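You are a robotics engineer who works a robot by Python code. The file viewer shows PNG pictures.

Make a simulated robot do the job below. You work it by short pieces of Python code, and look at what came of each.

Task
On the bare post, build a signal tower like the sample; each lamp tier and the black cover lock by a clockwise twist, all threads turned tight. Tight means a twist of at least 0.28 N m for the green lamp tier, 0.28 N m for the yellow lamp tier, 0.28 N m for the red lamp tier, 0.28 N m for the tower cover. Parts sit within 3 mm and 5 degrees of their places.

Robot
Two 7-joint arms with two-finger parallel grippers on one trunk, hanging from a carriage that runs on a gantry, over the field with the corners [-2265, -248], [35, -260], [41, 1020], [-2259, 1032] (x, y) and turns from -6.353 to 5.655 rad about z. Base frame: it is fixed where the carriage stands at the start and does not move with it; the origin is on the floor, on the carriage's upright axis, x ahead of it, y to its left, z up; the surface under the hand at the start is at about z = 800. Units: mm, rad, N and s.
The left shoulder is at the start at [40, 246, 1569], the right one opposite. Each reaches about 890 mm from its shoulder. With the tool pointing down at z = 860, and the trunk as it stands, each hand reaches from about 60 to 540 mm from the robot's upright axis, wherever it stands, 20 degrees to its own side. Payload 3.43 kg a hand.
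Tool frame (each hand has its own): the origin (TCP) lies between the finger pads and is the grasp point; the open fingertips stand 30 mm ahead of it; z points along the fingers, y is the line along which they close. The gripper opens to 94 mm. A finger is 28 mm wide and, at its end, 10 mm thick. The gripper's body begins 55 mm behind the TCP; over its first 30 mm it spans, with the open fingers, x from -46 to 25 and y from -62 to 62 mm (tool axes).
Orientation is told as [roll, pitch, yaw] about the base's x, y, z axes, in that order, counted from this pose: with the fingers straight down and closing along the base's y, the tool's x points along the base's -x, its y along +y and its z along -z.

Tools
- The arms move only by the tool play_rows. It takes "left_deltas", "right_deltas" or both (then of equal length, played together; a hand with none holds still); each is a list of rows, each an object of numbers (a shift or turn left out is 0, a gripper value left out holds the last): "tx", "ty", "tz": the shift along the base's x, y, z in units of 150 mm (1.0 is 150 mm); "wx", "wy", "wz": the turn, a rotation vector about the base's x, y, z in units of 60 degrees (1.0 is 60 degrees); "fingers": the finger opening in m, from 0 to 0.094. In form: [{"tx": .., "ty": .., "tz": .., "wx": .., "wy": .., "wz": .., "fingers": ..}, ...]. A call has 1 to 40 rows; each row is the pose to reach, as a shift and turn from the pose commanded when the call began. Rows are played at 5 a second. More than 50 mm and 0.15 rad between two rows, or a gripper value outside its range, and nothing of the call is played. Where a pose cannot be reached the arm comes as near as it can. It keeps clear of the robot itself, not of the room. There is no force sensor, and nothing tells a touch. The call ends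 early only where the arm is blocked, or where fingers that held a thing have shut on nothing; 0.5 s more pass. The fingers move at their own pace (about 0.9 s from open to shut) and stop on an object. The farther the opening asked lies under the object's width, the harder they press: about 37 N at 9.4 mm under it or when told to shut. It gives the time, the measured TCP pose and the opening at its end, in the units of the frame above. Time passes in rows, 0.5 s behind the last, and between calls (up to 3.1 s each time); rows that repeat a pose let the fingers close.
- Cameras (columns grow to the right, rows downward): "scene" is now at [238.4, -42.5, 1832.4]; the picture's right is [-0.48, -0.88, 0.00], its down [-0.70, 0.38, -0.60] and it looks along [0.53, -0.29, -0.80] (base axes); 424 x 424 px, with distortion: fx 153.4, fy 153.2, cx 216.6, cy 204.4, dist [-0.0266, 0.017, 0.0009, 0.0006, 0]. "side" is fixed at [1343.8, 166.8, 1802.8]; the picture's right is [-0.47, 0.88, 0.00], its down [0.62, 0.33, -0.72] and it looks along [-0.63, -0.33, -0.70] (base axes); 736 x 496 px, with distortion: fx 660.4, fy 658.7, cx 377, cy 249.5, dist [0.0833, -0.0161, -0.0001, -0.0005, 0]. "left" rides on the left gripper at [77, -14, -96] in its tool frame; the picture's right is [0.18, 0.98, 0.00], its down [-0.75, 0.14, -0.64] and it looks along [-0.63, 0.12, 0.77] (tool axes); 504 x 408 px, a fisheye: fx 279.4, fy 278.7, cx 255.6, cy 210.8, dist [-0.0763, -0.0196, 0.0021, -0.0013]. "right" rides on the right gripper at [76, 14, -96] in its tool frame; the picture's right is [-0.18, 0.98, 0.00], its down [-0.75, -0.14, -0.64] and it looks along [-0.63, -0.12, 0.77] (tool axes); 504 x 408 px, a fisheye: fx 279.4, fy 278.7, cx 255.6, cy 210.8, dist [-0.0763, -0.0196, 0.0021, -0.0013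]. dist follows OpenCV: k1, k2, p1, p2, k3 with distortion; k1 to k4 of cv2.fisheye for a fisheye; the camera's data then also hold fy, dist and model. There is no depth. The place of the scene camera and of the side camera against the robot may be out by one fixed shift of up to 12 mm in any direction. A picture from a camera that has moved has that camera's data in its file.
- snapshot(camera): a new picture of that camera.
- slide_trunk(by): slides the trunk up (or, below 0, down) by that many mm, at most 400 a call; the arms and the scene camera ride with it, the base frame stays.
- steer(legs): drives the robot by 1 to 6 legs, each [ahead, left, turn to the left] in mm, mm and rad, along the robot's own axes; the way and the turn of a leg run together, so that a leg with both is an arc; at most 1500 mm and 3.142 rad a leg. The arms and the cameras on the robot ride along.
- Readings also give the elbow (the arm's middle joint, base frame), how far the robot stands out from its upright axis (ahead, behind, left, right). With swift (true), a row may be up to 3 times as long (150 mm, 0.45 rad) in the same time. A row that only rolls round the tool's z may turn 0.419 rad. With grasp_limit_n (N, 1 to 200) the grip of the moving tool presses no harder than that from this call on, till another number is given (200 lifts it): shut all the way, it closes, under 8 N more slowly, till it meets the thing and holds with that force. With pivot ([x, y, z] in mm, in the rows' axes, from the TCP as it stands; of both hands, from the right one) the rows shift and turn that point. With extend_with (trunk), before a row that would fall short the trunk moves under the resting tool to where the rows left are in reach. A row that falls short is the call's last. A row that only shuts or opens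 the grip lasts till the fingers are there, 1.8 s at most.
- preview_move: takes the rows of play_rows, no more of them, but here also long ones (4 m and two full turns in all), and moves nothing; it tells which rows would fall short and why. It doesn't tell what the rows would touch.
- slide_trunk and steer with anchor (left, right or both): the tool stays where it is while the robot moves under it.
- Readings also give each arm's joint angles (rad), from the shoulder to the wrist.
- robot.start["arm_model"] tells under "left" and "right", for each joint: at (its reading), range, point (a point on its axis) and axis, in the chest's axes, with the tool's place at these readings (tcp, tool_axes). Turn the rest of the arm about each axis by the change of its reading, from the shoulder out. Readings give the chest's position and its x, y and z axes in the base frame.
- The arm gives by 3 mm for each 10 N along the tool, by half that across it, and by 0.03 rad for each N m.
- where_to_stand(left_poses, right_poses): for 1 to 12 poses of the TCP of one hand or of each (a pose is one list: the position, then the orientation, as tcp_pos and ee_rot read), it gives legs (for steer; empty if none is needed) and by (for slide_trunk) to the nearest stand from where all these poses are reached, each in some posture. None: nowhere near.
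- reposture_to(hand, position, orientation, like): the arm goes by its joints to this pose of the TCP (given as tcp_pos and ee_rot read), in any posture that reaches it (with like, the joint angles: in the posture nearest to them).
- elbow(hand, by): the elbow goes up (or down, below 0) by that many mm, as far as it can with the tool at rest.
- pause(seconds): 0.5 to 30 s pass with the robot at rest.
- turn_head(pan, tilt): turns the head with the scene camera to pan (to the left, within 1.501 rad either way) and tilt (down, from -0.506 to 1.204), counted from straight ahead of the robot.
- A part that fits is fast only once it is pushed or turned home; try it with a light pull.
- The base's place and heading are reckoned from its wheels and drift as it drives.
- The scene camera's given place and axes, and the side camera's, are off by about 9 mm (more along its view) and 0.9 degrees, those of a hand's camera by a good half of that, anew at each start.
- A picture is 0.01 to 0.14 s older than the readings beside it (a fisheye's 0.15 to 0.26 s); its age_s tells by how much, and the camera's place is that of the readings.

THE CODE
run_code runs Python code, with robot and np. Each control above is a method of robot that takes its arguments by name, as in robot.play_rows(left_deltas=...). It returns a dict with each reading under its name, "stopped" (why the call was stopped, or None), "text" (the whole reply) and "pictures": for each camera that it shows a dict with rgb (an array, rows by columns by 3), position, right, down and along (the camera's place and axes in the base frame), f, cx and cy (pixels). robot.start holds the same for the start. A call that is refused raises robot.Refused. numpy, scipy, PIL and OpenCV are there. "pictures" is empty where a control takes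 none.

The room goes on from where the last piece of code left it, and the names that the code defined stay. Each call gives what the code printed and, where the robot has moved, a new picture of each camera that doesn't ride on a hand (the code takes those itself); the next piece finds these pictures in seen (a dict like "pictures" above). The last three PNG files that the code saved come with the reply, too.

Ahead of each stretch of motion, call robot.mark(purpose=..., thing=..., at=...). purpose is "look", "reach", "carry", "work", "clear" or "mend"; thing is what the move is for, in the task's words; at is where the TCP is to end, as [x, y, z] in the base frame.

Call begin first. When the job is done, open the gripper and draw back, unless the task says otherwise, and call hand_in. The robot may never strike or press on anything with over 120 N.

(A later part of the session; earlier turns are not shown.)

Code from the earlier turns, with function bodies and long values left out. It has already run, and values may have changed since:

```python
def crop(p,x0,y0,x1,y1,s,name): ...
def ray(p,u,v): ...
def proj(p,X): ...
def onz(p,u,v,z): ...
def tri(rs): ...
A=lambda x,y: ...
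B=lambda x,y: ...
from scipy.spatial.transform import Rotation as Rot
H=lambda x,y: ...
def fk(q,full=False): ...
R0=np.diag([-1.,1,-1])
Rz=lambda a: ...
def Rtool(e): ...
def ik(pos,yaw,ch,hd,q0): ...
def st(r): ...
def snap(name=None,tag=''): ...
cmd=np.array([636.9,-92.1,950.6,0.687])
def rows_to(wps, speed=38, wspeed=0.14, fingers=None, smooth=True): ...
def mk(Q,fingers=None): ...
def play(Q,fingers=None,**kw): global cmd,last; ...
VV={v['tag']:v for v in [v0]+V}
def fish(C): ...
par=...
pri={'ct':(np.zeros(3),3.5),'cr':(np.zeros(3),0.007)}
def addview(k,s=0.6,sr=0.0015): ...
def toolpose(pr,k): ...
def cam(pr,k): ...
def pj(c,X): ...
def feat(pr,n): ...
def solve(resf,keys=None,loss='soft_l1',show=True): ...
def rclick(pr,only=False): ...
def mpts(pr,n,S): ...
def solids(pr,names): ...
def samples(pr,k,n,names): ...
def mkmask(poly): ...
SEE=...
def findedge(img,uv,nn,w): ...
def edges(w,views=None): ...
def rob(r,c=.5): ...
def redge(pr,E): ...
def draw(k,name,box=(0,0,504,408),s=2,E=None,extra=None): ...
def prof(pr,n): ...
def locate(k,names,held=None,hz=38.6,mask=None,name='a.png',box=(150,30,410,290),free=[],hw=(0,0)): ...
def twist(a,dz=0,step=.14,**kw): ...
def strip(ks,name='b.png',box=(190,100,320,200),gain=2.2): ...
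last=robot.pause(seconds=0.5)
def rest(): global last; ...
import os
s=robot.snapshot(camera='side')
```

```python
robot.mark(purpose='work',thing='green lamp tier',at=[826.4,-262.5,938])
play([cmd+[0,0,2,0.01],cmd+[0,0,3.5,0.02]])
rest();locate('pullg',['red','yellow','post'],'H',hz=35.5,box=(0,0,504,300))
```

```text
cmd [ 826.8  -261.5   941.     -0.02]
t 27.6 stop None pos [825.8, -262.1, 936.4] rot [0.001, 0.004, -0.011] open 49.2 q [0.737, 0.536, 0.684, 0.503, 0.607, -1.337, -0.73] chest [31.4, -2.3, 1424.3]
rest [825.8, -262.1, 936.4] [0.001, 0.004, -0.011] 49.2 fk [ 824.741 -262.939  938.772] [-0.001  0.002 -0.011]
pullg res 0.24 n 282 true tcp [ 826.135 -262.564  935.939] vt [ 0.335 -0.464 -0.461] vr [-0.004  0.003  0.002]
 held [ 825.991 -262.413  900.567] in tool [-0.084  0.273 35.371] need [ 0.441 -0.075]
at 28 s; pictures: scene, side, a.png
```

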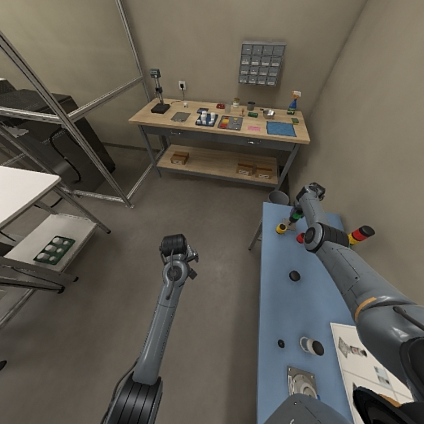

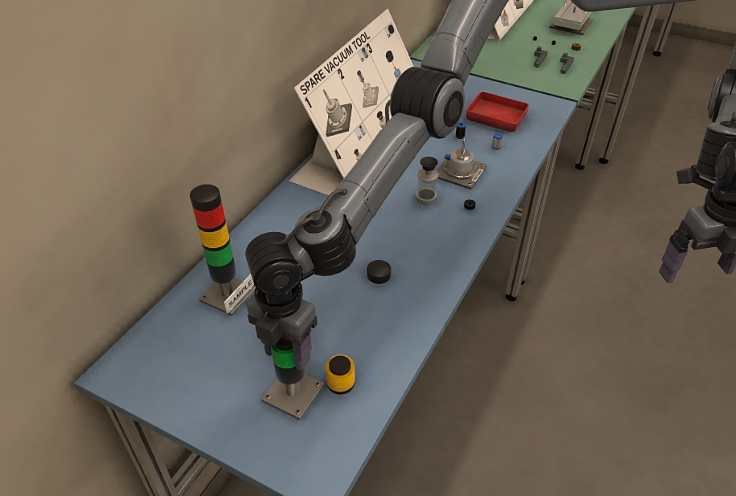

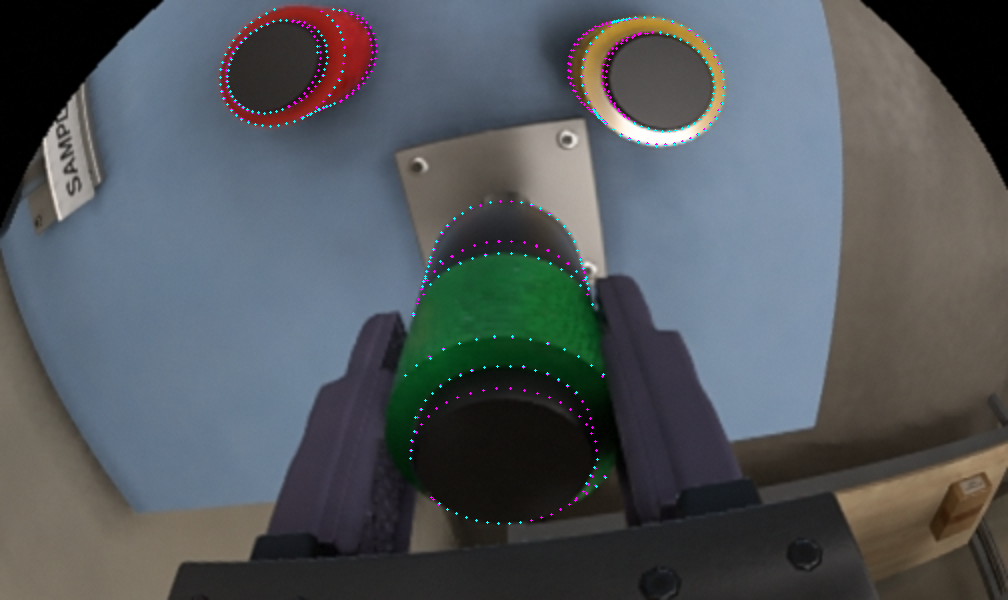

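```python
for k in('nearg','setg','pullg'):
    SEE.pop(k)
    for q in('vt','vr','H'): par.pop(q+k)
    VV['_'+k]=VV.pop(k)
OLD={k:VV.pop(k) for k in list(VV) if k[0]=='_'}
for k in('overgreen','hovg','nearg2','low','stand2'): pri['vt'+k]=(np.zeros(3),3.);pri['vr'+k]=(np.zeros(3),np.array([.003,.003,.01]))
for k in('tg1','tg2','tg3','gripgreen'): pri['vt'+k]=(np.zeros(3),1.);pri['vr'+k]=(np.zeros(3),np.array([.002,.002,.003]))
for w in(2,1.5):
    E=edges(w);r=solve(lambda pr:np.r_[rob(redge(pr,E))/.7,rclick(pr,True),(pr['Hgripgreen'][2]-pr['z0'])/.3],show=w==1.5)
Y=par['yellow']
def dense(wps,**k): return rows_to(wps,**k)
print(robot.preview_move(right_deltas=mk([[Y[0],Y[1],935,-.815],[Y[0],Y[1],842,-.815],[Y[0],Y[1],1010,-.6],[826,-262,1010,.3],[826,-262,988,.3],[826,-262,988,-1],[826,-262,988,-2.2]]))['text'])
```

```text
ct [-1.186 -0.298  0.297] +- [0.598 0.597 2.326]
cr [-0.006 -0.009 -0.008] +- [0.001 0.001 0.003]
green [ 633.462 -290.448] +- [0.635 0.646]
red [ 730.374 -323.693] +- [0.565 0.567]
yellow [ 767.234 -200.368] +- [0.642 0.64 ]
cover [ 502.759 -262.5  ] +- [0.861 0.924]
post [ 825.431 -262.461] +- [0.632 0.634]
z0 [800.225] +- [2.297]
tier [24.931 18.531  8.365 47.81  54.529] +- [0.079 0.064 0.145 0.199 0.223]
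pz [63.715 99.866] +- [0.396 0.4  ]
cv [24.513 19.658] +- [0.112 0.265]
s1 [ 793.947 -292.972  807.735] +- [0.695 0.666 2.366]
s2 [ 793.63  -231.781  809.231] +- [1.487 1.453 2.804]
s3 [ 856.683 -231.211  808.149] +- [0.861 0.835 2.439]
s4 [ 856.387 -293.318  807.033] +- [0.844 0.86  2.804]
vtstart [0.043 0.412 0.156] +- [1.362 1.416 1.216]
vrstart [ 0.001 -0.001 -0.   ] +- [0.003 0.002 0.002]
vtstand [0.017 0.848 1.029] +- [1.173 1.233 1.036]
vrstand [ 0.001 -0.002  0.   ] +- [0.003 0.002 0.002]
vtstand2 [0.502 0.55  1.58 ] +- [1.173 1.161 0.982]
vrstand2 [ 0.  0. -0.] +- [0.003 0.003 0.003]
vtlow [ 0.206  0.783 -0.255] +- [0.957 0.903 0.64 ]
vrlow [ 0.001 -0.001  0.001] +- [0.002 0.002 0.002]
vtovergreen [-0.162  1.934  2.252] +- [0.767 0.775 0.504]
vrovergreen [-0.001  0.002 -0.014] +- [0.002 0.002 0.001]
vtgripgreen [ 0.323 -0.035 -0.541] +- [0.759 0.763 0.564]
vrgripgreen [-0.002  0.001  0.001] +- [0.001 0.001 0.002]
Hgripgreen [ 632.224 -291.806  800.349] +- [0.65  0.657 2.306]
vthovg [-3.572 -0.454  1.199] +- [0.809 0.839 0.653]
vrhovg [-0.001  0.003 -0.   ] +- [0.002 0.002 0.002]
Hhovg [ 819.929 -265.669  937.095] +- [0.649 0.681 2.342]
vtnearg2 [ 1.195 -0.192  0.724] +- [0.821 0.842 0.65 ]
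vrnearg2 [ 0.003  0.002 -0.   ] +- [0.002 0.002 0.002]
Hnearg2 [ 828.501 -262.616  911.304] +- [0.658 0.682 2.339]
vttg1 [-0.117 -0.121 -1.539] +- [0.645 0.65  0.545]
vrtg1 [-0.001 -0.001  0.   ] +- [0.002 0.001 0.002]
Htg1 [ 825.377 -262.584  902.556] +- [0.645 0.668 2.318]
vttg2 [-0.158 -0.152  0.651] +- [0.631 0.628 0.503]
vrtg2 [-0.001  0.001 -0.   ] +- [0.002 0.002 0.002]
Htg2 [ 825.056 -262.42   901.295] +- [0.671 0.653 2.311]
vttg3 [ 0.145 -0.299  0.498] +- [0.676 0.674 0.495]
vrtg3 [-0.002  0.001  0.002] +- [0.002 0.002 0.002]
Htg3 [ 825.279 -262.339  901.024] +- [0.664 0.65  2.305]
every row is in reach
at 28 s; pictures: scene, side
```

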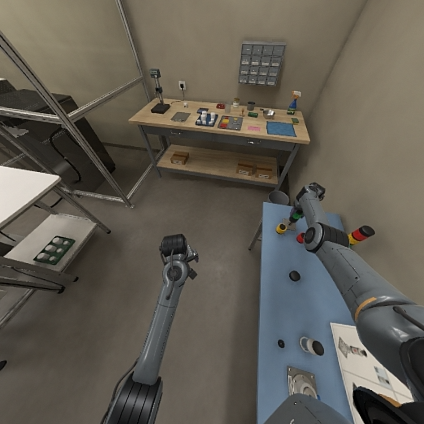

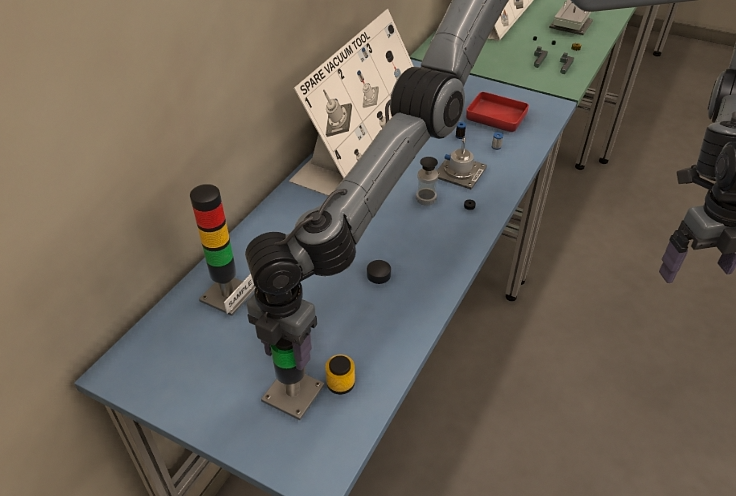

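```python
robot.mark(purpose='clear',thing='green lamp tier',at=[825.4,-262.5,940])
play([cmd.copy()],fingers=0.094)
robot.mark(purpose='reach',thing='yellow lamp tier',at=[767.2,-200.4,905])
a=cmd[:2].copy();b=Y+[1.2,0.3]
Q=rows_to([[*(a+(b-a)*.2),943,-.42],[*(a+(b-a)*.55),940,-.72],[*(a+(b-a)*.95),925,-.815],[*b,905,-.815]],speed=25)
print([ (Rz(-q[3])[:2,:2]@(a-q[:2])).round(0).tolist() for q in Q])
play(Q);rest()
T=locate('overy',['yellow','red','post','T0'],box=(0,0,504,300));print('need',Y-T[:2],'cmd-true',cmd[:3]-T)
```

```text
cmd [ 826.8  -261.5   941.     -0.02]
t 29.3 stop None pos [826.6, -263.5, 941.7] rot [0.001, 0.005, -0.025] open 93.2 q [0.74, 0.538, 0.677, 0.504, 0.616, -1.346, -0.721] chest [31.3, -1.6, 1423.9]
[[1.0, -1.0], [4.0, -3.0], [9.0, -6.0], [16.0, -7.0], [27.0, -8.0], [41.0, -7.0], [58.0, -4.0], [75.0, -1.0], [83.0, 0.0], [85.0, 0.0]]
cmd [ 768.434 -200.068  905.      -0.815]
t 31.8 stop None pos [768.2, -200.6, 906.0] rot [-0.003, 0.006, -0.813] open 93.2 q [0.689, 0.307, 0.794, 0.721, 1.112, -1.243, -0.384] chest [31.3, -1.6, 1423.6]
rest [768.0, -200.5, 905.8] [-0.003, 0.006, -0.813] 93.2 fk [ 766.54  -201.24   906.376] [-0.002  0.005 -0.813]
overy res 0.21 n 144 true tcp [ 768.544 -201.489  905.691] vt [ 0.544 -0.989 -0.109] vr [-0.    -0.     0.003]
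need [-1.309  1.121] cmd-true [-0.109  1.421 -0.691]
at 32 s; pictures: scene, side, a.png
```

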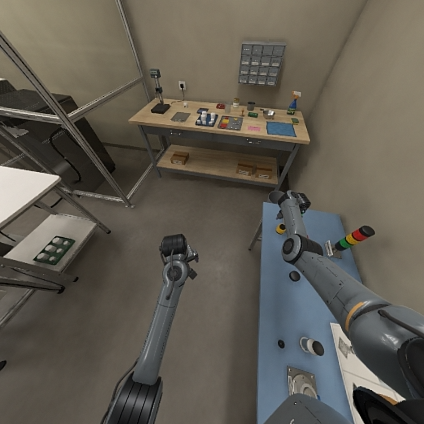

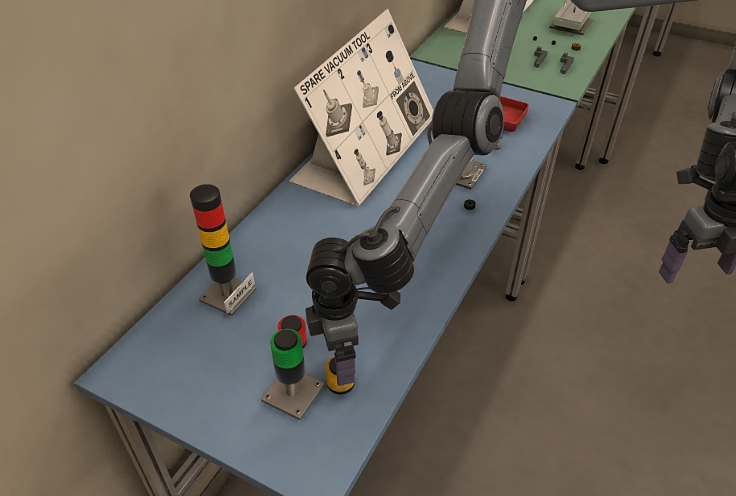

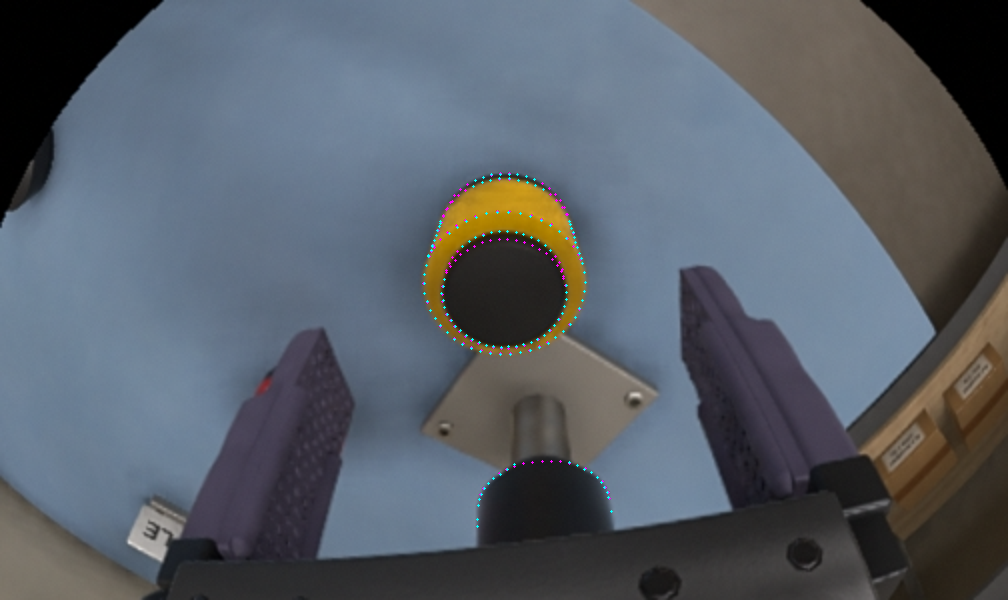

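```python
robot.mark(purpose='reach',thing='yellow lamp tier',at=[767.2,-200.4,840])
play(rows_to([[cmd[0]-1.3,cmd[1]+1.1,839.5,cmd[3]]],speed=22),fingers=0.072)
assert not last['stopped'] and abs(last['right_tcp_pos'][2]-840)<3
play([cmd.copy()],fingers=0.0,grasp_limit_n=26)
assert 46<last['right_opening']<52
a=cmd[:2].copy();b=np.array([826.0,-261.3])
Q=rows_to([[*a,930,-.35],[*(a+(b-a)*.15),1000,.05],[*(a+(b-a)*.5),1016,.25],[*(a+(b-a)*.9),1012,.4],[*b,1002,.45]],speed=30)
print([(round(np.linalg.norm(q[:2]-b)),round(q[2]-40)) for q in Q])
robot.mark(purpose='carry',thing='yellow lamp tier',at=[825.4,-262.5,1002])
play(Q);rest()
T=locate('hovy',['red','post','T0'],'H',hz=39.5);print('cmd-true',cmd[:3]-T)
```

```text
cmd [ 767.134 -198.968  839.5     -0.815]
t 33.7 stop None pos [768.0, -196.1, 838.9] rot [0.004, 0.004, -0.81] open 71.4 q [0.716, 0.351, 0.937, 0.459, 0.785, -1.018, -0.133] chest [31.3, -1.6, 1423.6]
cmd [ 767.134 -198.968  839.5     -0.815]
t 34.8 stop None pos [766.5, -197.8, 840.1] rot [0.004, 0.004, -0.815] open 49.5 q [0.712, 0.347, 0.939, 0.468, 0.791, -1.021, -0.14] chest [31.4, -1.7, 1423.7]
[(86, 806), (86, 825), (86, 850), (85, 874), (83, 898), (80, 921), (75, 943), (65, 961), (47, 971), (23, 971), (6, 965), (0, 962)]
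cmd [ 826.   -261.3  1002.      0.45]
t 37.5 stop None pos [826.1, -259.4, 1001.6] rot [-0.003, -0.004, 0.449] open 49.5 q [0.651, 0.527, 0.562, 0.782, 0.703, -1.595, -1.215] chest [32.2, -1.3, 1423.8]
rest [825.7, -259.0, 1001.3] [-0.003, -0.004, 0.447] 49.5 fk [ 825.75 -258.28 1000.41] [-0.004 -0.003  0.449]
hovy res 0.23 n 233 true tcp [ 826.854 -259.629 1001.002] vt [ 1.154 -0.629 -0.298] vr [0.001 0.001 0.003]
 held [ 827.549 -259.14   962.785] in tool [-0.71   0.201 38.22 ] need [-2.118 -3.321]
cmd-true [-0.854 -1.671  0.998]
at 38 s; pictures: scene, side, a.png
```

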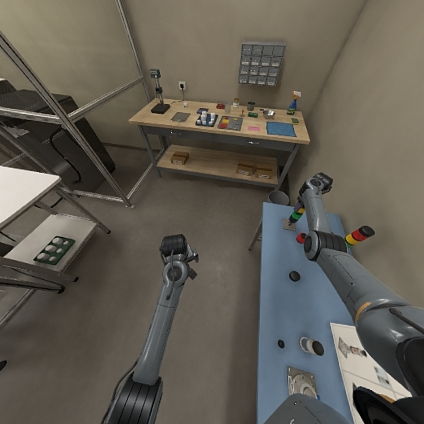

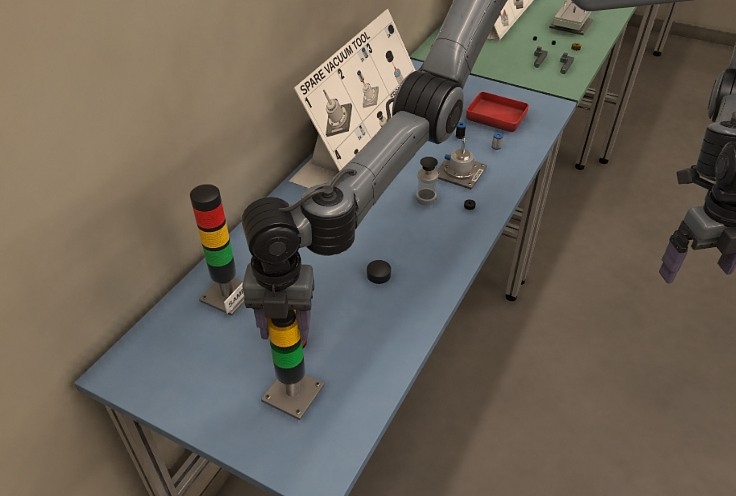

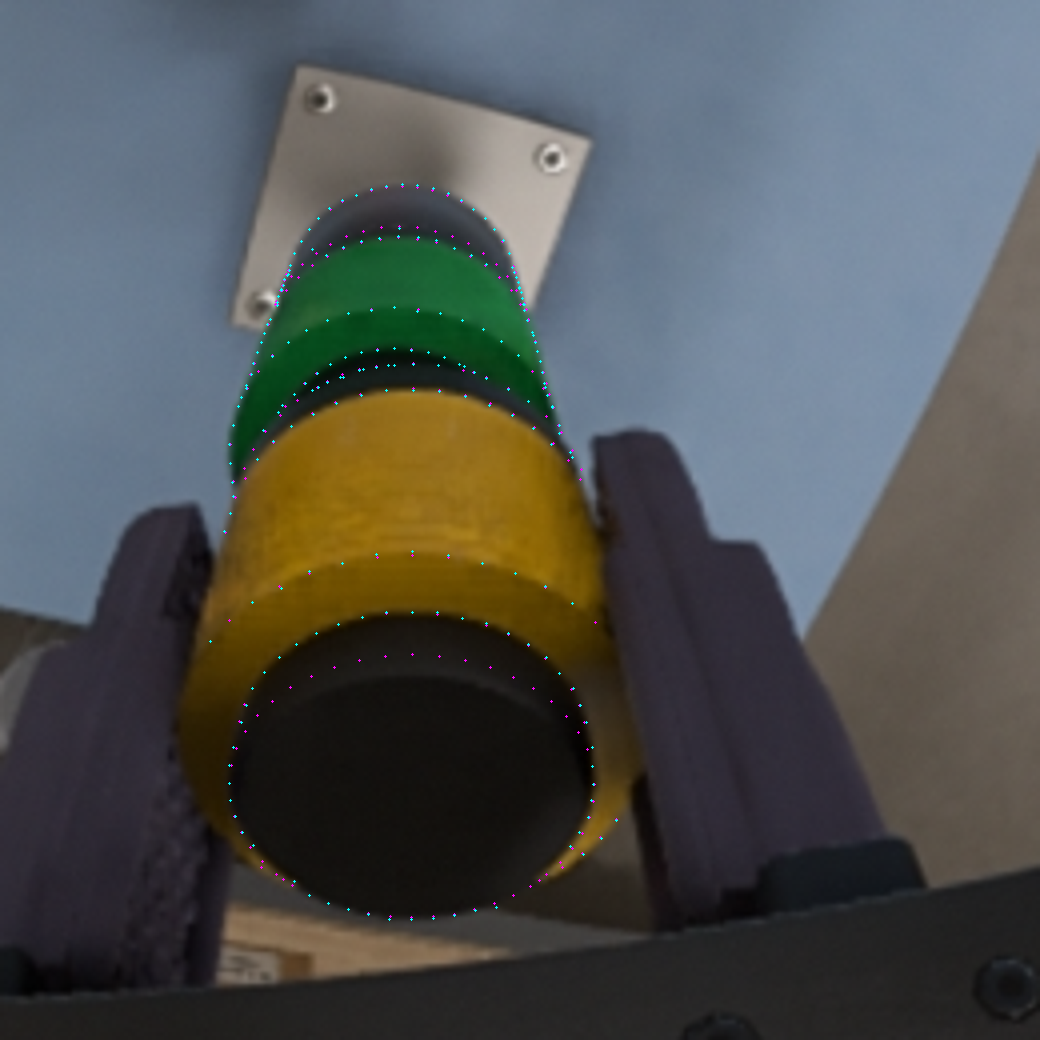

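```python
robot.mark(purpose='carry',thing='yellow lamp tier',at=[825,-262.8,987])
c=cmd.copy();play([c+[-1.4,-2.2,-2,0],c+[-1.9,-3.0,-4.5,0]]);rest()
T=locate('neary',['red','post','T0'],'H',hz=38.2,hw=(-.7,.2));need=par['post']-par['Hneary'][:2]
if np.linalg.norm(need)<1.8:
    c=cmd.copy()+[*need,0,0];dz=par['Hneary'][2]-948.3
    play([c+[0,0,-dz*f,0] for f in(.15,.45,.75,1)]);rest()
    T=locate('sety',['red','post','T0'],'H',hz=38.2,hw=(-.7,.2));print('cmd-true',cmd[:3]-T)
```

```text
cmd [ 824.1  -264.3   997.5     0.45]
t 38.7 stop None pos [823.2, -262.9, 997.8] rot [-0.003, -0.004, 0.447] open 49.5 q [0.641, 0.525, 0.574, 0.787, 0.702, -1.59, -1.22] chest [32.2, -1.2, 1423.8]
rest [823.2, -263.1, 997.8] [-0.003, -0.004, 0.447] 49.5 fk [ 824.174 -262.545  997.788] [-0.003 -0.005  0.448]
neary res 0.24 n 206 true tcp [ 824.577 -263.397  997.447] vt [ 1.377 -0.297 -0.353] vr [0.001 0.001 0.002]
 held [ 825.278 -262.897  959.212] in tool [-0.724  0.225 38.237] need [0.153 0.436]
cmd [ 824.253 -263.864  986.588    0.45 ]
t 40.2 stop None pos [822.9, -262.9, 990.1] rot [0.003, 0.0, 0.448] open 49.5 q [0.649, 0.522, 0.593, 0.757, 0.684, -1.564, -1.215] chest [32.3, -1.1, 1423.9]
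rest [822.9, -262.9, 990.1] [0.002, 0.0, 0.448] 49.5 fk [ 823.671 -262.381  989.33 ] [ 0.002 -0.003  0.45 ]
sety res 0.19 n 197 true tcp [ 824.369 -262.856  989.746] vt [ 1.469  0.044 -0.354] vr [ 0.001 -0.002  0.001]
 held [ 825.    -262.431  951.647] in tool [-0.67   0.036 38.101] need [ 0.43 -0.03]
cmd-true [-0.116 -1.008 -3.158]
at 41 s; pictures: scene, side, a.png
```

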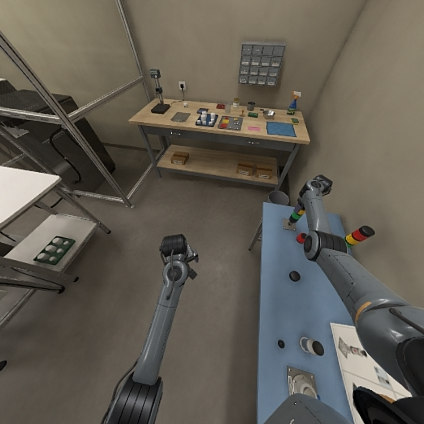

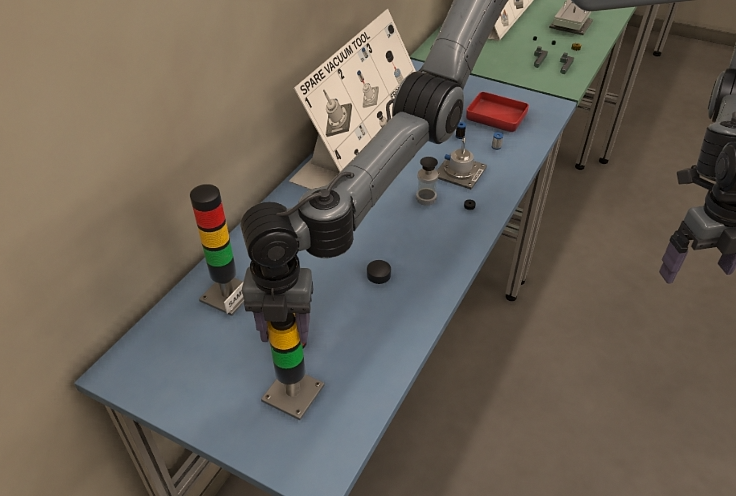

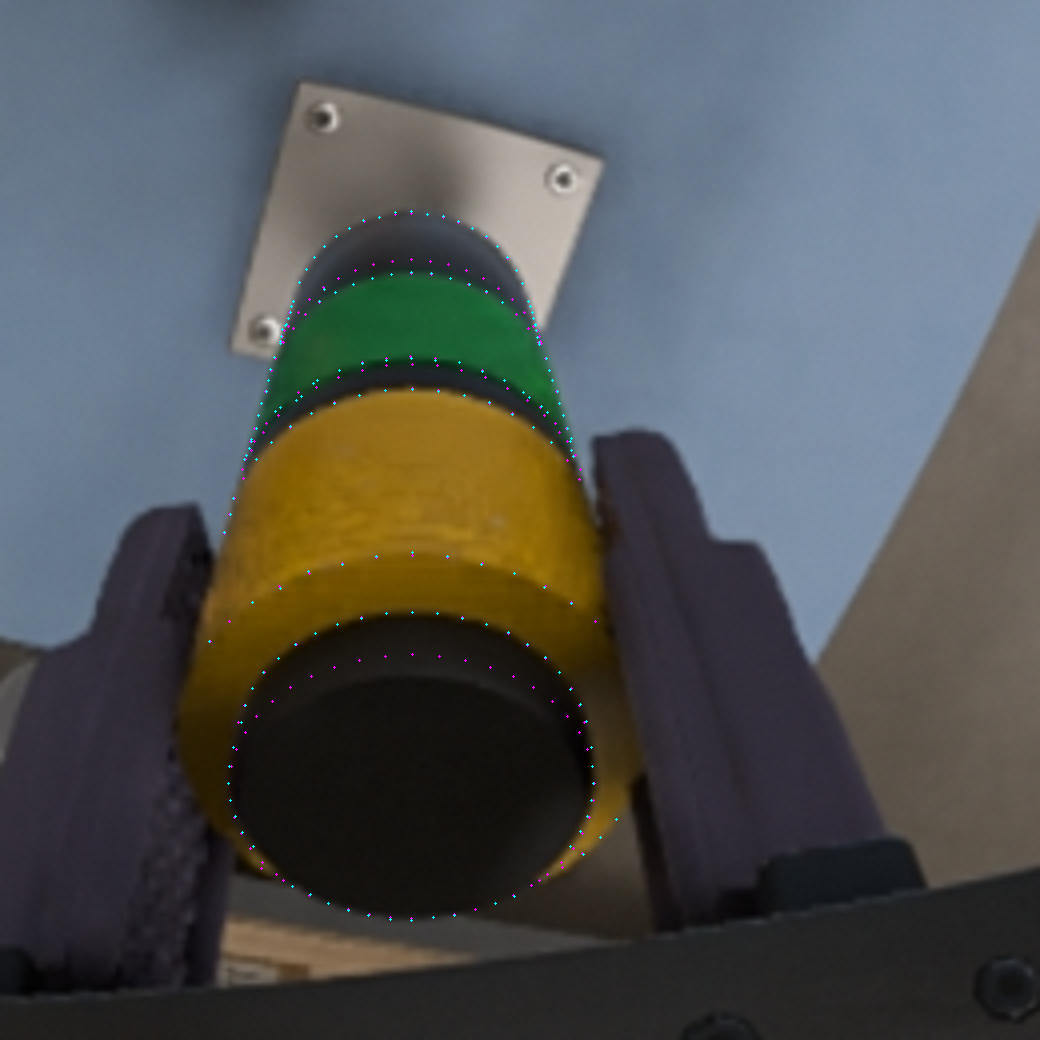

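```python
def twist(a,d=(0,0,0),step=.14,**kw):
    n=int(np.ceil(abs(a)/step));c=cmd.copy()
    r=play([c+np.array([*d,-a])*(i+1)/n for i in range(n)],**kw)
    lag=(r['right_ee_rot'][2]-cmd[3]+np.pi)%(2*np.pi)-np.pi;print('LAG',round(lag,4));return lag
robot.mark(purpose='work',thing='yellow lamp tier',at=[825,-262.5,987])
lag=twist(1.5,(0.8,1.8,0))
for i in range(3):
    if lag>0.024 or last['stopped']: break
    lag=twist(0.25,step=.125)
rest();T=locate('ty',['red','post','T0'],'H',hz=38,hw=(-.5,.2))
```

```text
cmd [ 825.053 -262.064  986.588   -1.05 ]
t 43.3 stop None pos [823.6, -261.4, 988.6] rot [-0.002, -0.003, -1.041] open 49.2 q [0.899, 0.55, 0.703, 0.44, 1.082, -1.271, -0.166] chest [32.4, -1.3, 1423.8]
LAG 0.009
cmd [ 825.053 -262.064  986.588   -1.3  ]
t 43.9 stop None pos [824.5, -262.3, 987.8] rot [0.001, -0.001, -1.276] open 50.1 q [0.934, 0.562, 0.74, 0.391, 1.094, -1.216, 0.042] chest [32.1, -1.4, 1423.8]
LAG 0.024
rest [824.6, -262.3, 987.8] [-0.001, -0.003, -1.281] 49.3 fk [ 825.213 -261.062  987.259] [-0.    -0.003 -1.279]
ty res 0.23 n 261 true tcp [ 825.597 -262.557  987.114] vt [ 0.997 -0.257 -0.686] vr [-0.001 -0.001  0.   ]
 held [ 825.5   -262.03   949.177] in tool [ 0.694  0.067 37.934] need [-0.07  -0.431]
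at 44 s; pictures: scene, side, a.png
```

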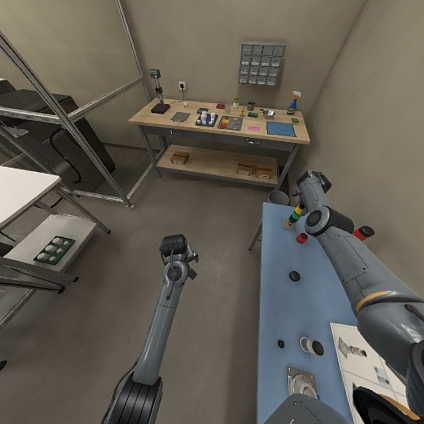

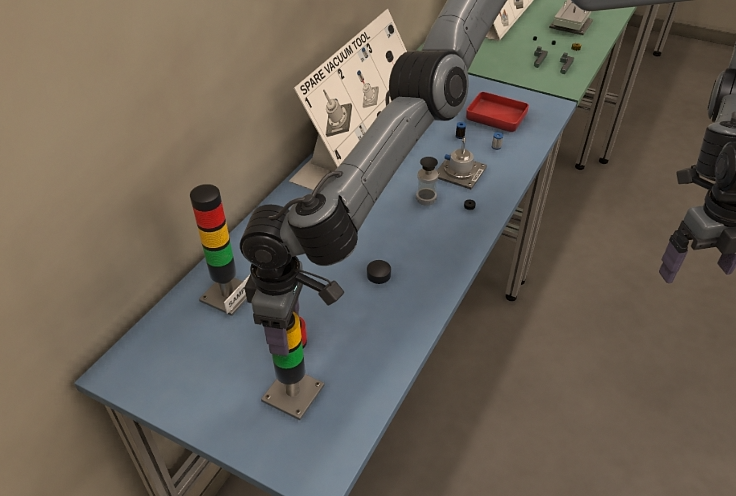

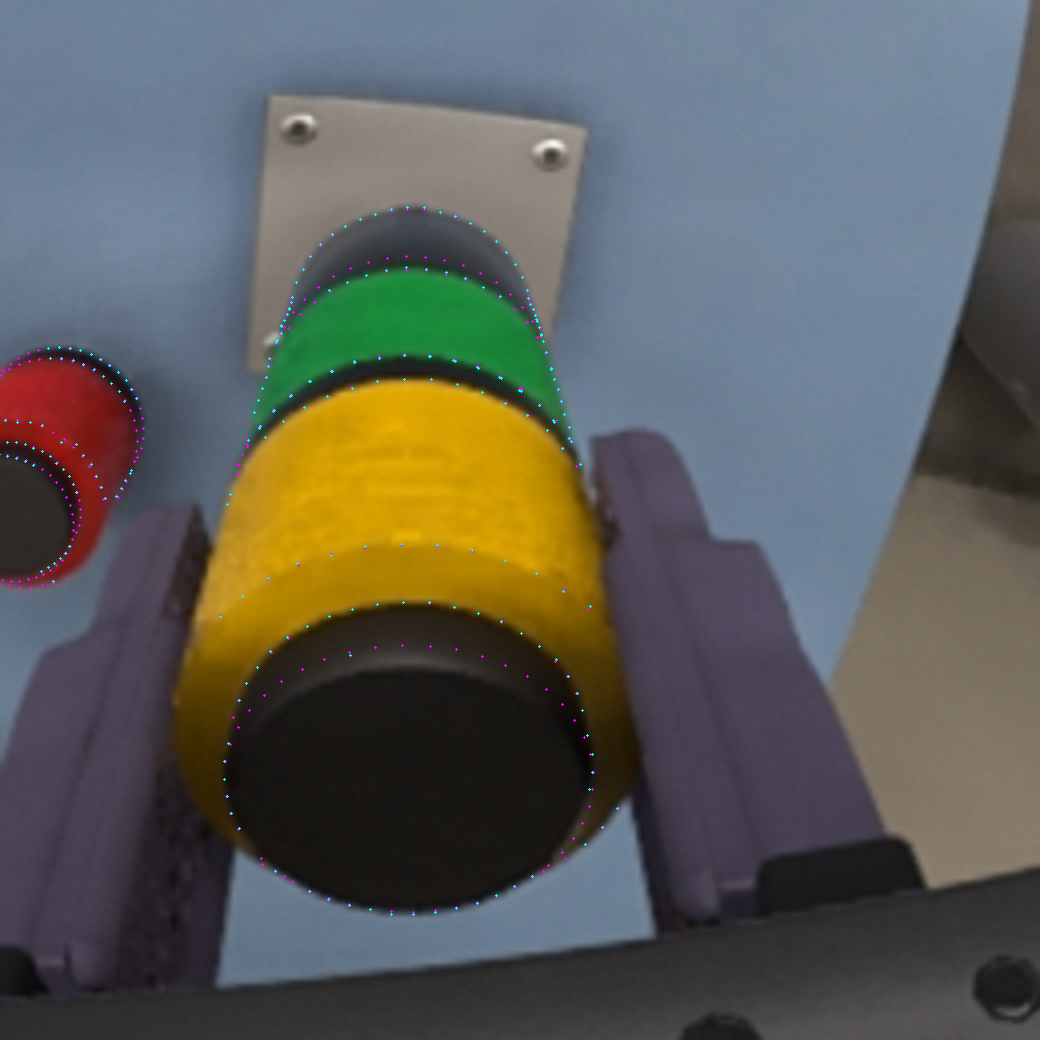

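```python
robot.mark(purpose='work',thing='yellow lamp tier',at=[825,-262.5,987])
twist(0.12,step=.06)
play([cmd+[0,0,2.5,0.005],cmd+[0,0,4.5,0.01]]);rest()
Rd=par['red']
print(robot.preview_move(right_deltas=mk([[825,-262,1045,-1.0],[Rd[0],Rd[1],1040,.57],[Rd[0],Rd[1],840,.57],[Rd[0],Rd[1],1050,1.2],[826,-262,1060,1.8],[826,-262,1035,1.8],[826,-262,1035,-0.2]]))['text'])
print(np.linalg.norm(par['post']-Rd),np.arctan2(*(par['post']-Rd)[::-1]))
```

```text
cmd [ 825.053 -262.064  986.588   -1.42 ]
t 45.2 stop None pos [824.5, -262.2, 987.6] rot [-0.001, -0.003, -1.401] open 49.3 q [0.948, 0.565, 0.756, 0.372, 1.105, -1.19, 0.15] chest [32.2, -1.6, 1423.8]
LAG 0.019
cmd [ 825.053 -262.064  991.088   -1.41 ]
t 45.7 stop None pos [824.4, -262.1, 987.7] rot [0.0, -0.004, -1.403] open 49.0 q [0.946, 0.564, 0.756, 0.375, 1.11, -1.19, 0.148] chest [32.3, -1.2, 1423.6]
rest [824.4, -262.1, 987.6] [0.0, -0.004, -1.403] 49.0 fk [ 824.436 -261.695  986.663] [-0.    -0.003 -1.403]
right hand would fall short: row 4, 5, 6, 7 (row 4: joint 5, 7 at its end (1 is at the shoulder); short by 96.0 mm and 0.279 rad; another posture of the arm reaches the last pose; with extend_with the robot looks for a place from which the rows are in reach)
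113.07100608494737 0.5722652981845948
at 46 s; pictures: scene, side
```

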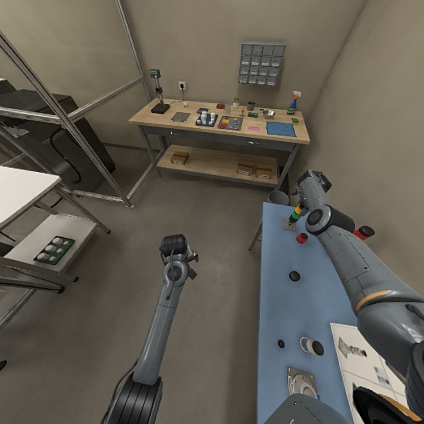

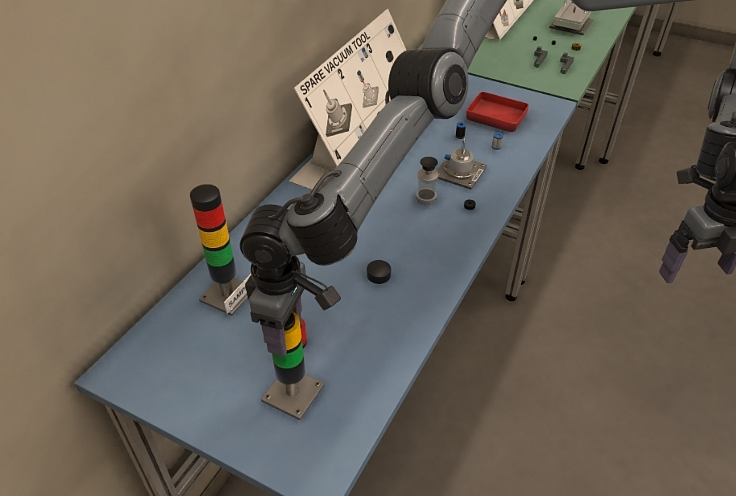

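```python
a=cmd[:2].copy();b=Rd+[0.3,-0.3]
Q=rows_to([[*a,1046,-.95],[*(a+(b-a)*.62),1046,-.45],[*(a+(b-a)*.97),1005,-0.05],[*b,905,.5]],speed=30)
print(len(Q),[(round(np.linalg.norm(q[:2]-a)),round(q[2]-30),round(q[3],1)) for q in Q])
print(robot.preview_move(right_deltas=mk(Q))['text'])
Q2=list(Q)+[[*b,870,.5],[*b,840,.5]]+[[*b,840+30*i,.5+.1*i] for i in range(1,8)]+[[*(b+(a-b)*i/3),1060,1.2+i*.07] for i in(1,2,3)]+[[*a,1035,1.4-.25*i] for i in range(9)]
print(len(Q2),robot.preview_move(right_deltas=mk(np.array(Q2)))['text'])
```

```text
16 [(0, 965, np.float64(-1.4)), (0, 977, np.float64(-1.3)), (0, 994, np.float64(-1.1)), (3, 1007, np.float64(-1.0)), (14, 1014, np.float64(-0.9)), (31, 1016, np.float64(-0.7)), (50, 1016, np.float64(-0.6)), (68, 1013, np.float64(-0.5)), (83, 1002, np.float64(-0.3)), (96, 988, np.float64(-0.2)), (106, 972, np.float64(-0.0)), (110, 949, np.float64(0.1)), (111, 925, np.float64(0.2)), (112, 900, np.float64(0.4)), (113, 881, np.float64(0.5)), (113, 875, np.float64(0.5))]
every row is in reach
37 right hand would fall short: row 23, 24, 25, 26, 27, 28 (row 23: the arm would meet the robot's body; short by 17.0 mm and 0.052 rad; another posture of the arm reaches the last pose; with extend_with the robot looks for a place from which the rows are in reach)
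at 46 s; pictures: scene, side
```

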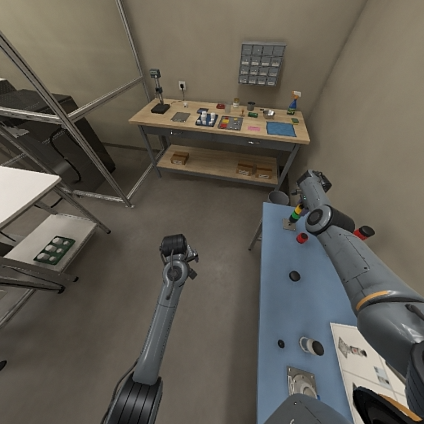

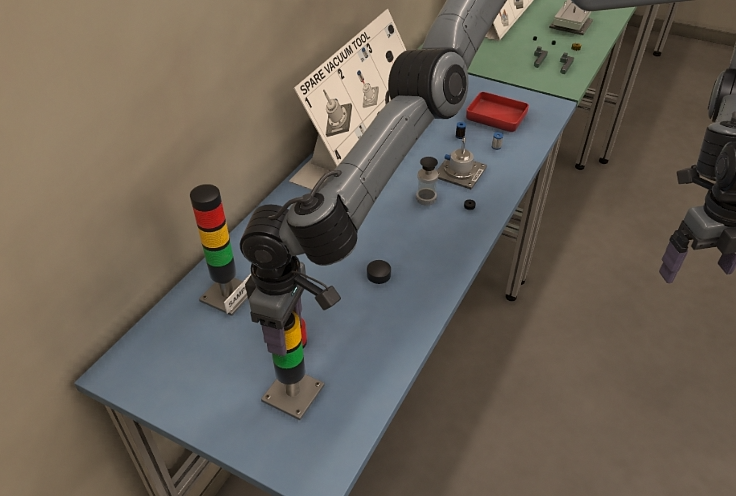

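```python
robot.mark(purpose='clear',thing='yellow lamp tier',at=[825,-262,991])
play([cmd.copy()],fingers=0.094)
Q=rows_to([[*a,1048,-.95],[*(a+(b-a)*.7),1048,-.4],[*(a+(b-a)*.97),1010,-0.05],[*b,905,.5]],speed=30)
robot.mark(purpose='reach',thing='red lamp tier',at=[730.4,-323.7,905])
play(Q);rest()
T=locate('overr',['red','post'],box=(0,0,504,300));print('need',Rd-T[:2],'cmd-true',cmd[:3]-T)
```

```text
cmd [ 825.053 -262.064  991.088   -1.41 ]
t 47.2 stop None pos [824.4, -262.8, 992.1] rot [0.001, -0.003, -1.409] open 93.7 q [0.949, 0.564, 0.752, 0.386, 1.129, -1.197, 0.136] chest [32.2, -1.3, 1423.9]
cmd [ 730.674 -323.993  905.       0.5  ]
t 51.6 stop None pos [729.2, -324.3, 905.2] rot [0.003, 0.001, 0.501] open 93.7 q [1.023, 0.48, 1.817, 0.78, 1.237, -0.349, -2.646] chest [32.2, -1.2, 1423.5]
rest [729.5, -324.6, 905.6] [0.001, 0.001, 0.499] 93.7 fk [ 729.929 -323.983  906.399] [0.001 0.001 0.499]
overr res 0.23 n 125 true tcp [ 729.941 -324.931  905.994] vt [ 0.441 -0.331  0.394] vr [ 0.001  0.001 -0.001]
need [0.433 1.238] cmd-true [ 0.733  0.938 -0.994]
at 52 s; pictures: scene, side, a.png
```

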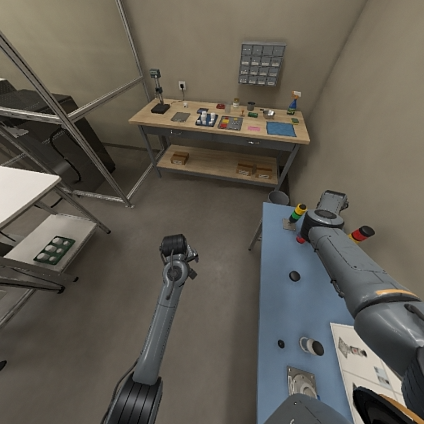

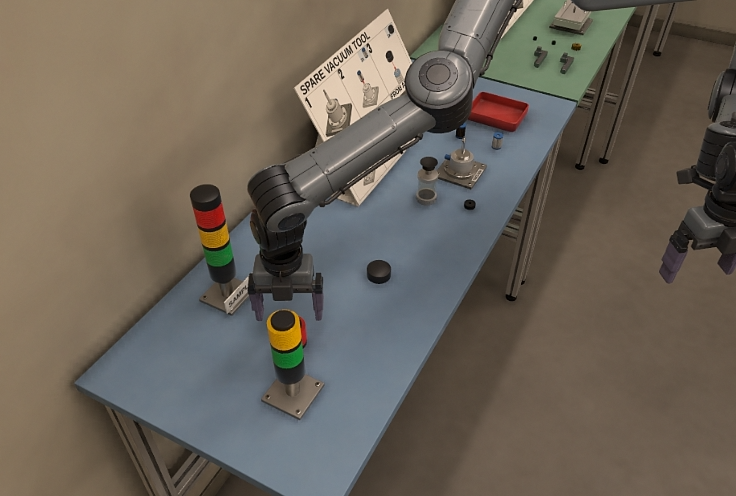

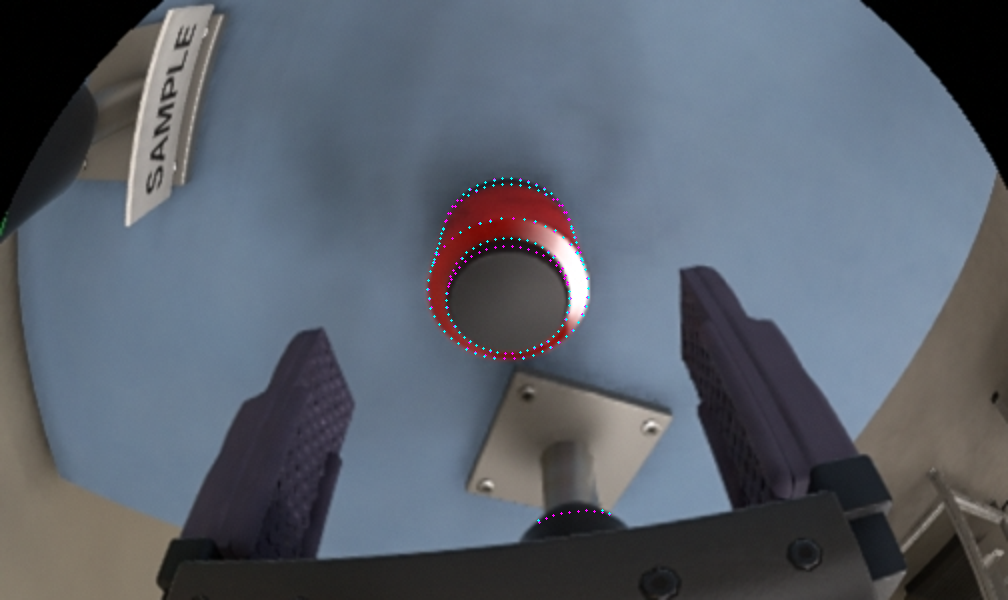

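```python
print(last['text'])
g=cmd+[.43,1.24,-66,0];b=g[:2];a=np.array([825.5,-262.])
def path(wps,start,**k):
    global cmd
    c=cmd;cmd=np.array(start,float);Q=rows_to(wps,**k);cmd=c;return list(Q)
for y1,y2 in[(.5,.5),(.2,.4),(0,0),(-.3,0.)]:
    Q2=path([g],cmd,smooth=False)+path([[*b,880,.5],[*(b+(a-b)*.35),1045,y1],[*(b+(a-b)*.7),1062,y2],[*a,1050,y2]],g,speed=30)+[[*a,1035,y2-.14*i] for i in range(14)]
    print(y1,y2,len(Q2),robot.preview_move(right_deltas=mk(np.array(Q2)))['text'])
```

```text
time_s: 52.1
left_tcp_pos: [401.0, 278.2, 1010.1]
left_ee_rot: [0.0, 0.001, 0.688]
left_opening: 93.9
left_joint angles: [0.356, -0.124, -0.677, 1.529, 0.4, -1.908, 0.297]
left_elbow: [52.2, 255.1, 1118.7]
right_tcp_pos: [729.5, -324.6, 905.6]
right_ee_rot: [0.001, 0.001, 0.499]
right_opening: 93.7
right_joint angles: [1.025, 0.478, 1.815, 0.782, 1.237, -0.349, -2.644]
right_elbow: [521.5, -157.8, 1267.5]
trunk travel left (down, up): [-577.0, 204.0]
robot x, y, heading: [31.6, 1.3, 0.691]
stands out: [511.0, 94.0, 310.0, 756.0]
chest position: [32.3, -1.3, 1423.5]
chest axes: [[0.7732, 0.6342, 0.0], [-0.6342, 0.7732, 0.0], [0.0, 0.0, 1.0]]
head pan, tilt: [-0.497, 0.923]
0.5 0.5 28 every row is in reach
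0.2 0.4 28 every row is in reach
0 0 28 every row is in reach
-0.3 0.0 29 every row is in reach
at 52 s; pictures: scene, side
```

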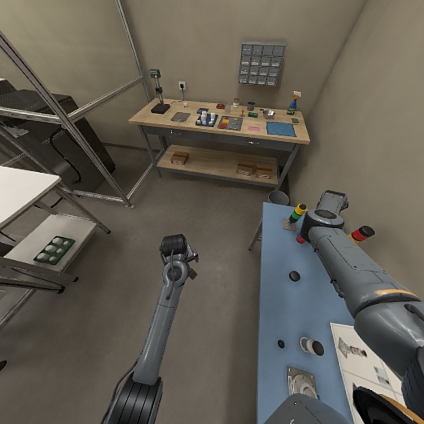

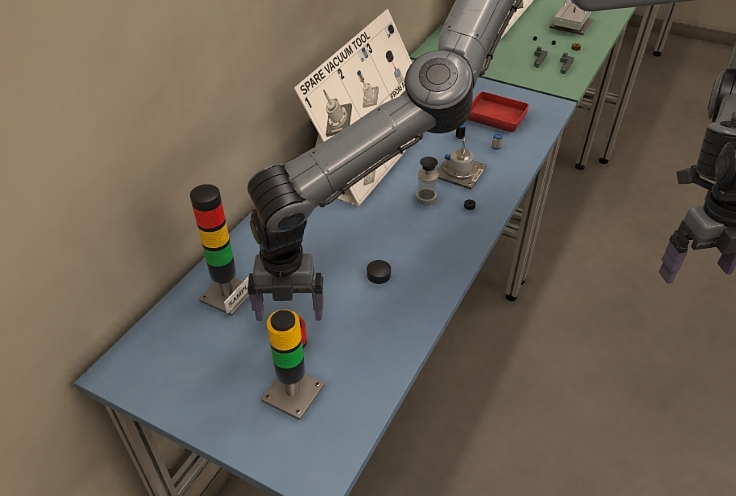

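```python
robot.mark(purpose='reach',thing='red lamp tier',at=[730.4,-323.7,840])
play(rows_to([g],speed=22),fingers=0.072)
assert not last['stopped'] and abs(last['right_tcp_pos'][2]-840)<3
play([cmd.copy()],fingers=0.0,grasp_limit_n=28)
assert 46<last['right_opening']<52
robot.mark(purpose='carry',thing='red lamp tier',at=[825.4,-262.5,1048])
last=robot.slide_trunk(by=70);st(last);cmd[2]+=70
```

```text
cmd [ 731.104 -322.753  839.       0.5  ]
t 53.8 stop None pos [731.4, -323.3, 839.8] rot [-0.001, -0.001, 0.5] open 71.2 q [0.859, 0.62, 1.936, 0.354, 1.059, -0.269, -2.393] chest [32.3, -1.5, 1423.5]
cmd [ 731.104 -322.753  839.       0.5  ]
t 55.2 stop None pos [731.3, -322.9, 839.5] rot [0.001, -0.001, 0.5] open 49.6 q [0.857, 0.621, 1.936, 0.353, 1.059, -0.269, -2.393] chest [32.3, -1.3, 1423.5]
t 56.6 stop None pos [731.3, -322.7, 909.5] rot [0.001, -0.001, 0.5] open 49.6 q [0.859, 0.635, 1.977, 0.333, 1.058, -0.23, -2.41] chest [32.7, -0.8, 1494.3]
at 57 s; pictures: scene, side
```

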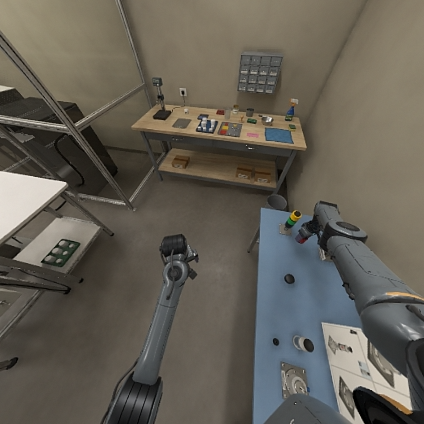

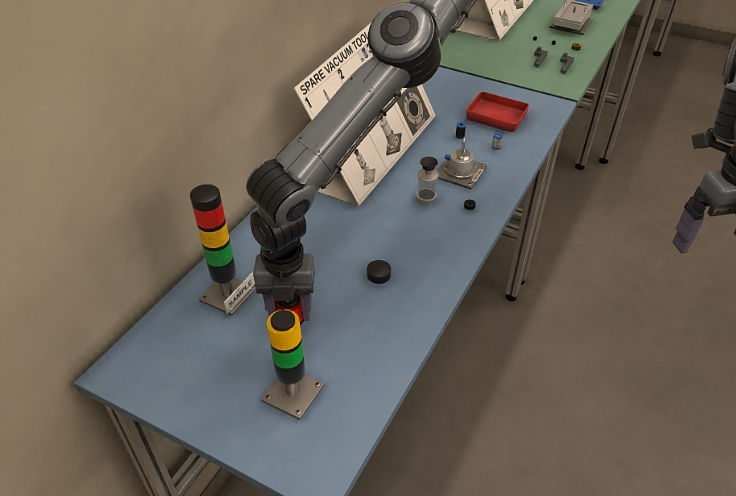

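```python
b=cmd[:2].copy();a=np.array([825.5,-262.2])
Q=rows_to([[*(b+(a-b)*.05),980,.5],[*(b+(a-b)*.3),1050,.5],[*(b+(a-b)*.6),1064,.5],[*(b+(a-b)*.9),1058,.5],[*a,1048,.5]],speed=28)
print([(round(np.linalg.norm(q[:2]-a)),round(q[2]-39)) for q in Q])
t=robot.preview_move(right_deltas=mk(np.array(list(Q)+[[*a,1034,.5-.14*i] for i in range(15)])))['text'];print(t)
if t.startswith('every'):
    robot.mark(purpose='carry',thing='red lamp tier',at=[825.4,-262.5,1048])
    play(Q);rest()
    T=locate('hovr',['post','T0','T1'],'H',hz=38.5);print('cmd-true',cmd[:3]-T)
```

```text
[(112, 876), (110, 896), (108, 921), (103, 946), (95, 971), (84, 994), (68, 1012), (47, 1021), (23, 1019), (5, 1012), (0, 1009)]
every row is in reach
cmd [ 825.5 -262.2 1048.     0.5]
t 59.6 stop None pos [824.4, -263.1, 1049.2] rot [0.003, -0.001, 0.5] open 49.6 q [1.285, 0.757, 2.464, 0.347, 1.077, 0.545, -2.724] chest [32.8, -0.9, 1494.0]
rest [824.5, -263.2, 1049.2] [0.003, -0.001, 0.5] 49.6 fk [ 824.998 -261.243 1049.537] [ 0.003 -0.002  0.501]
hovr res 0.23 n 206 true tcp [ 825.129 -263.222 1048.722] vt [ 0.629 -0.022 -0.478] vr [ 0.001 -0.002 -0.   ]
 held [ 823.161 -264.234 1010.062] in tool [ 2.322 -0.043 38.654] need [2.269 1.773]
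cmd-true [ 0.371  1.022 -0.722]
at 60 s; pictures: scene, side, a.png
```

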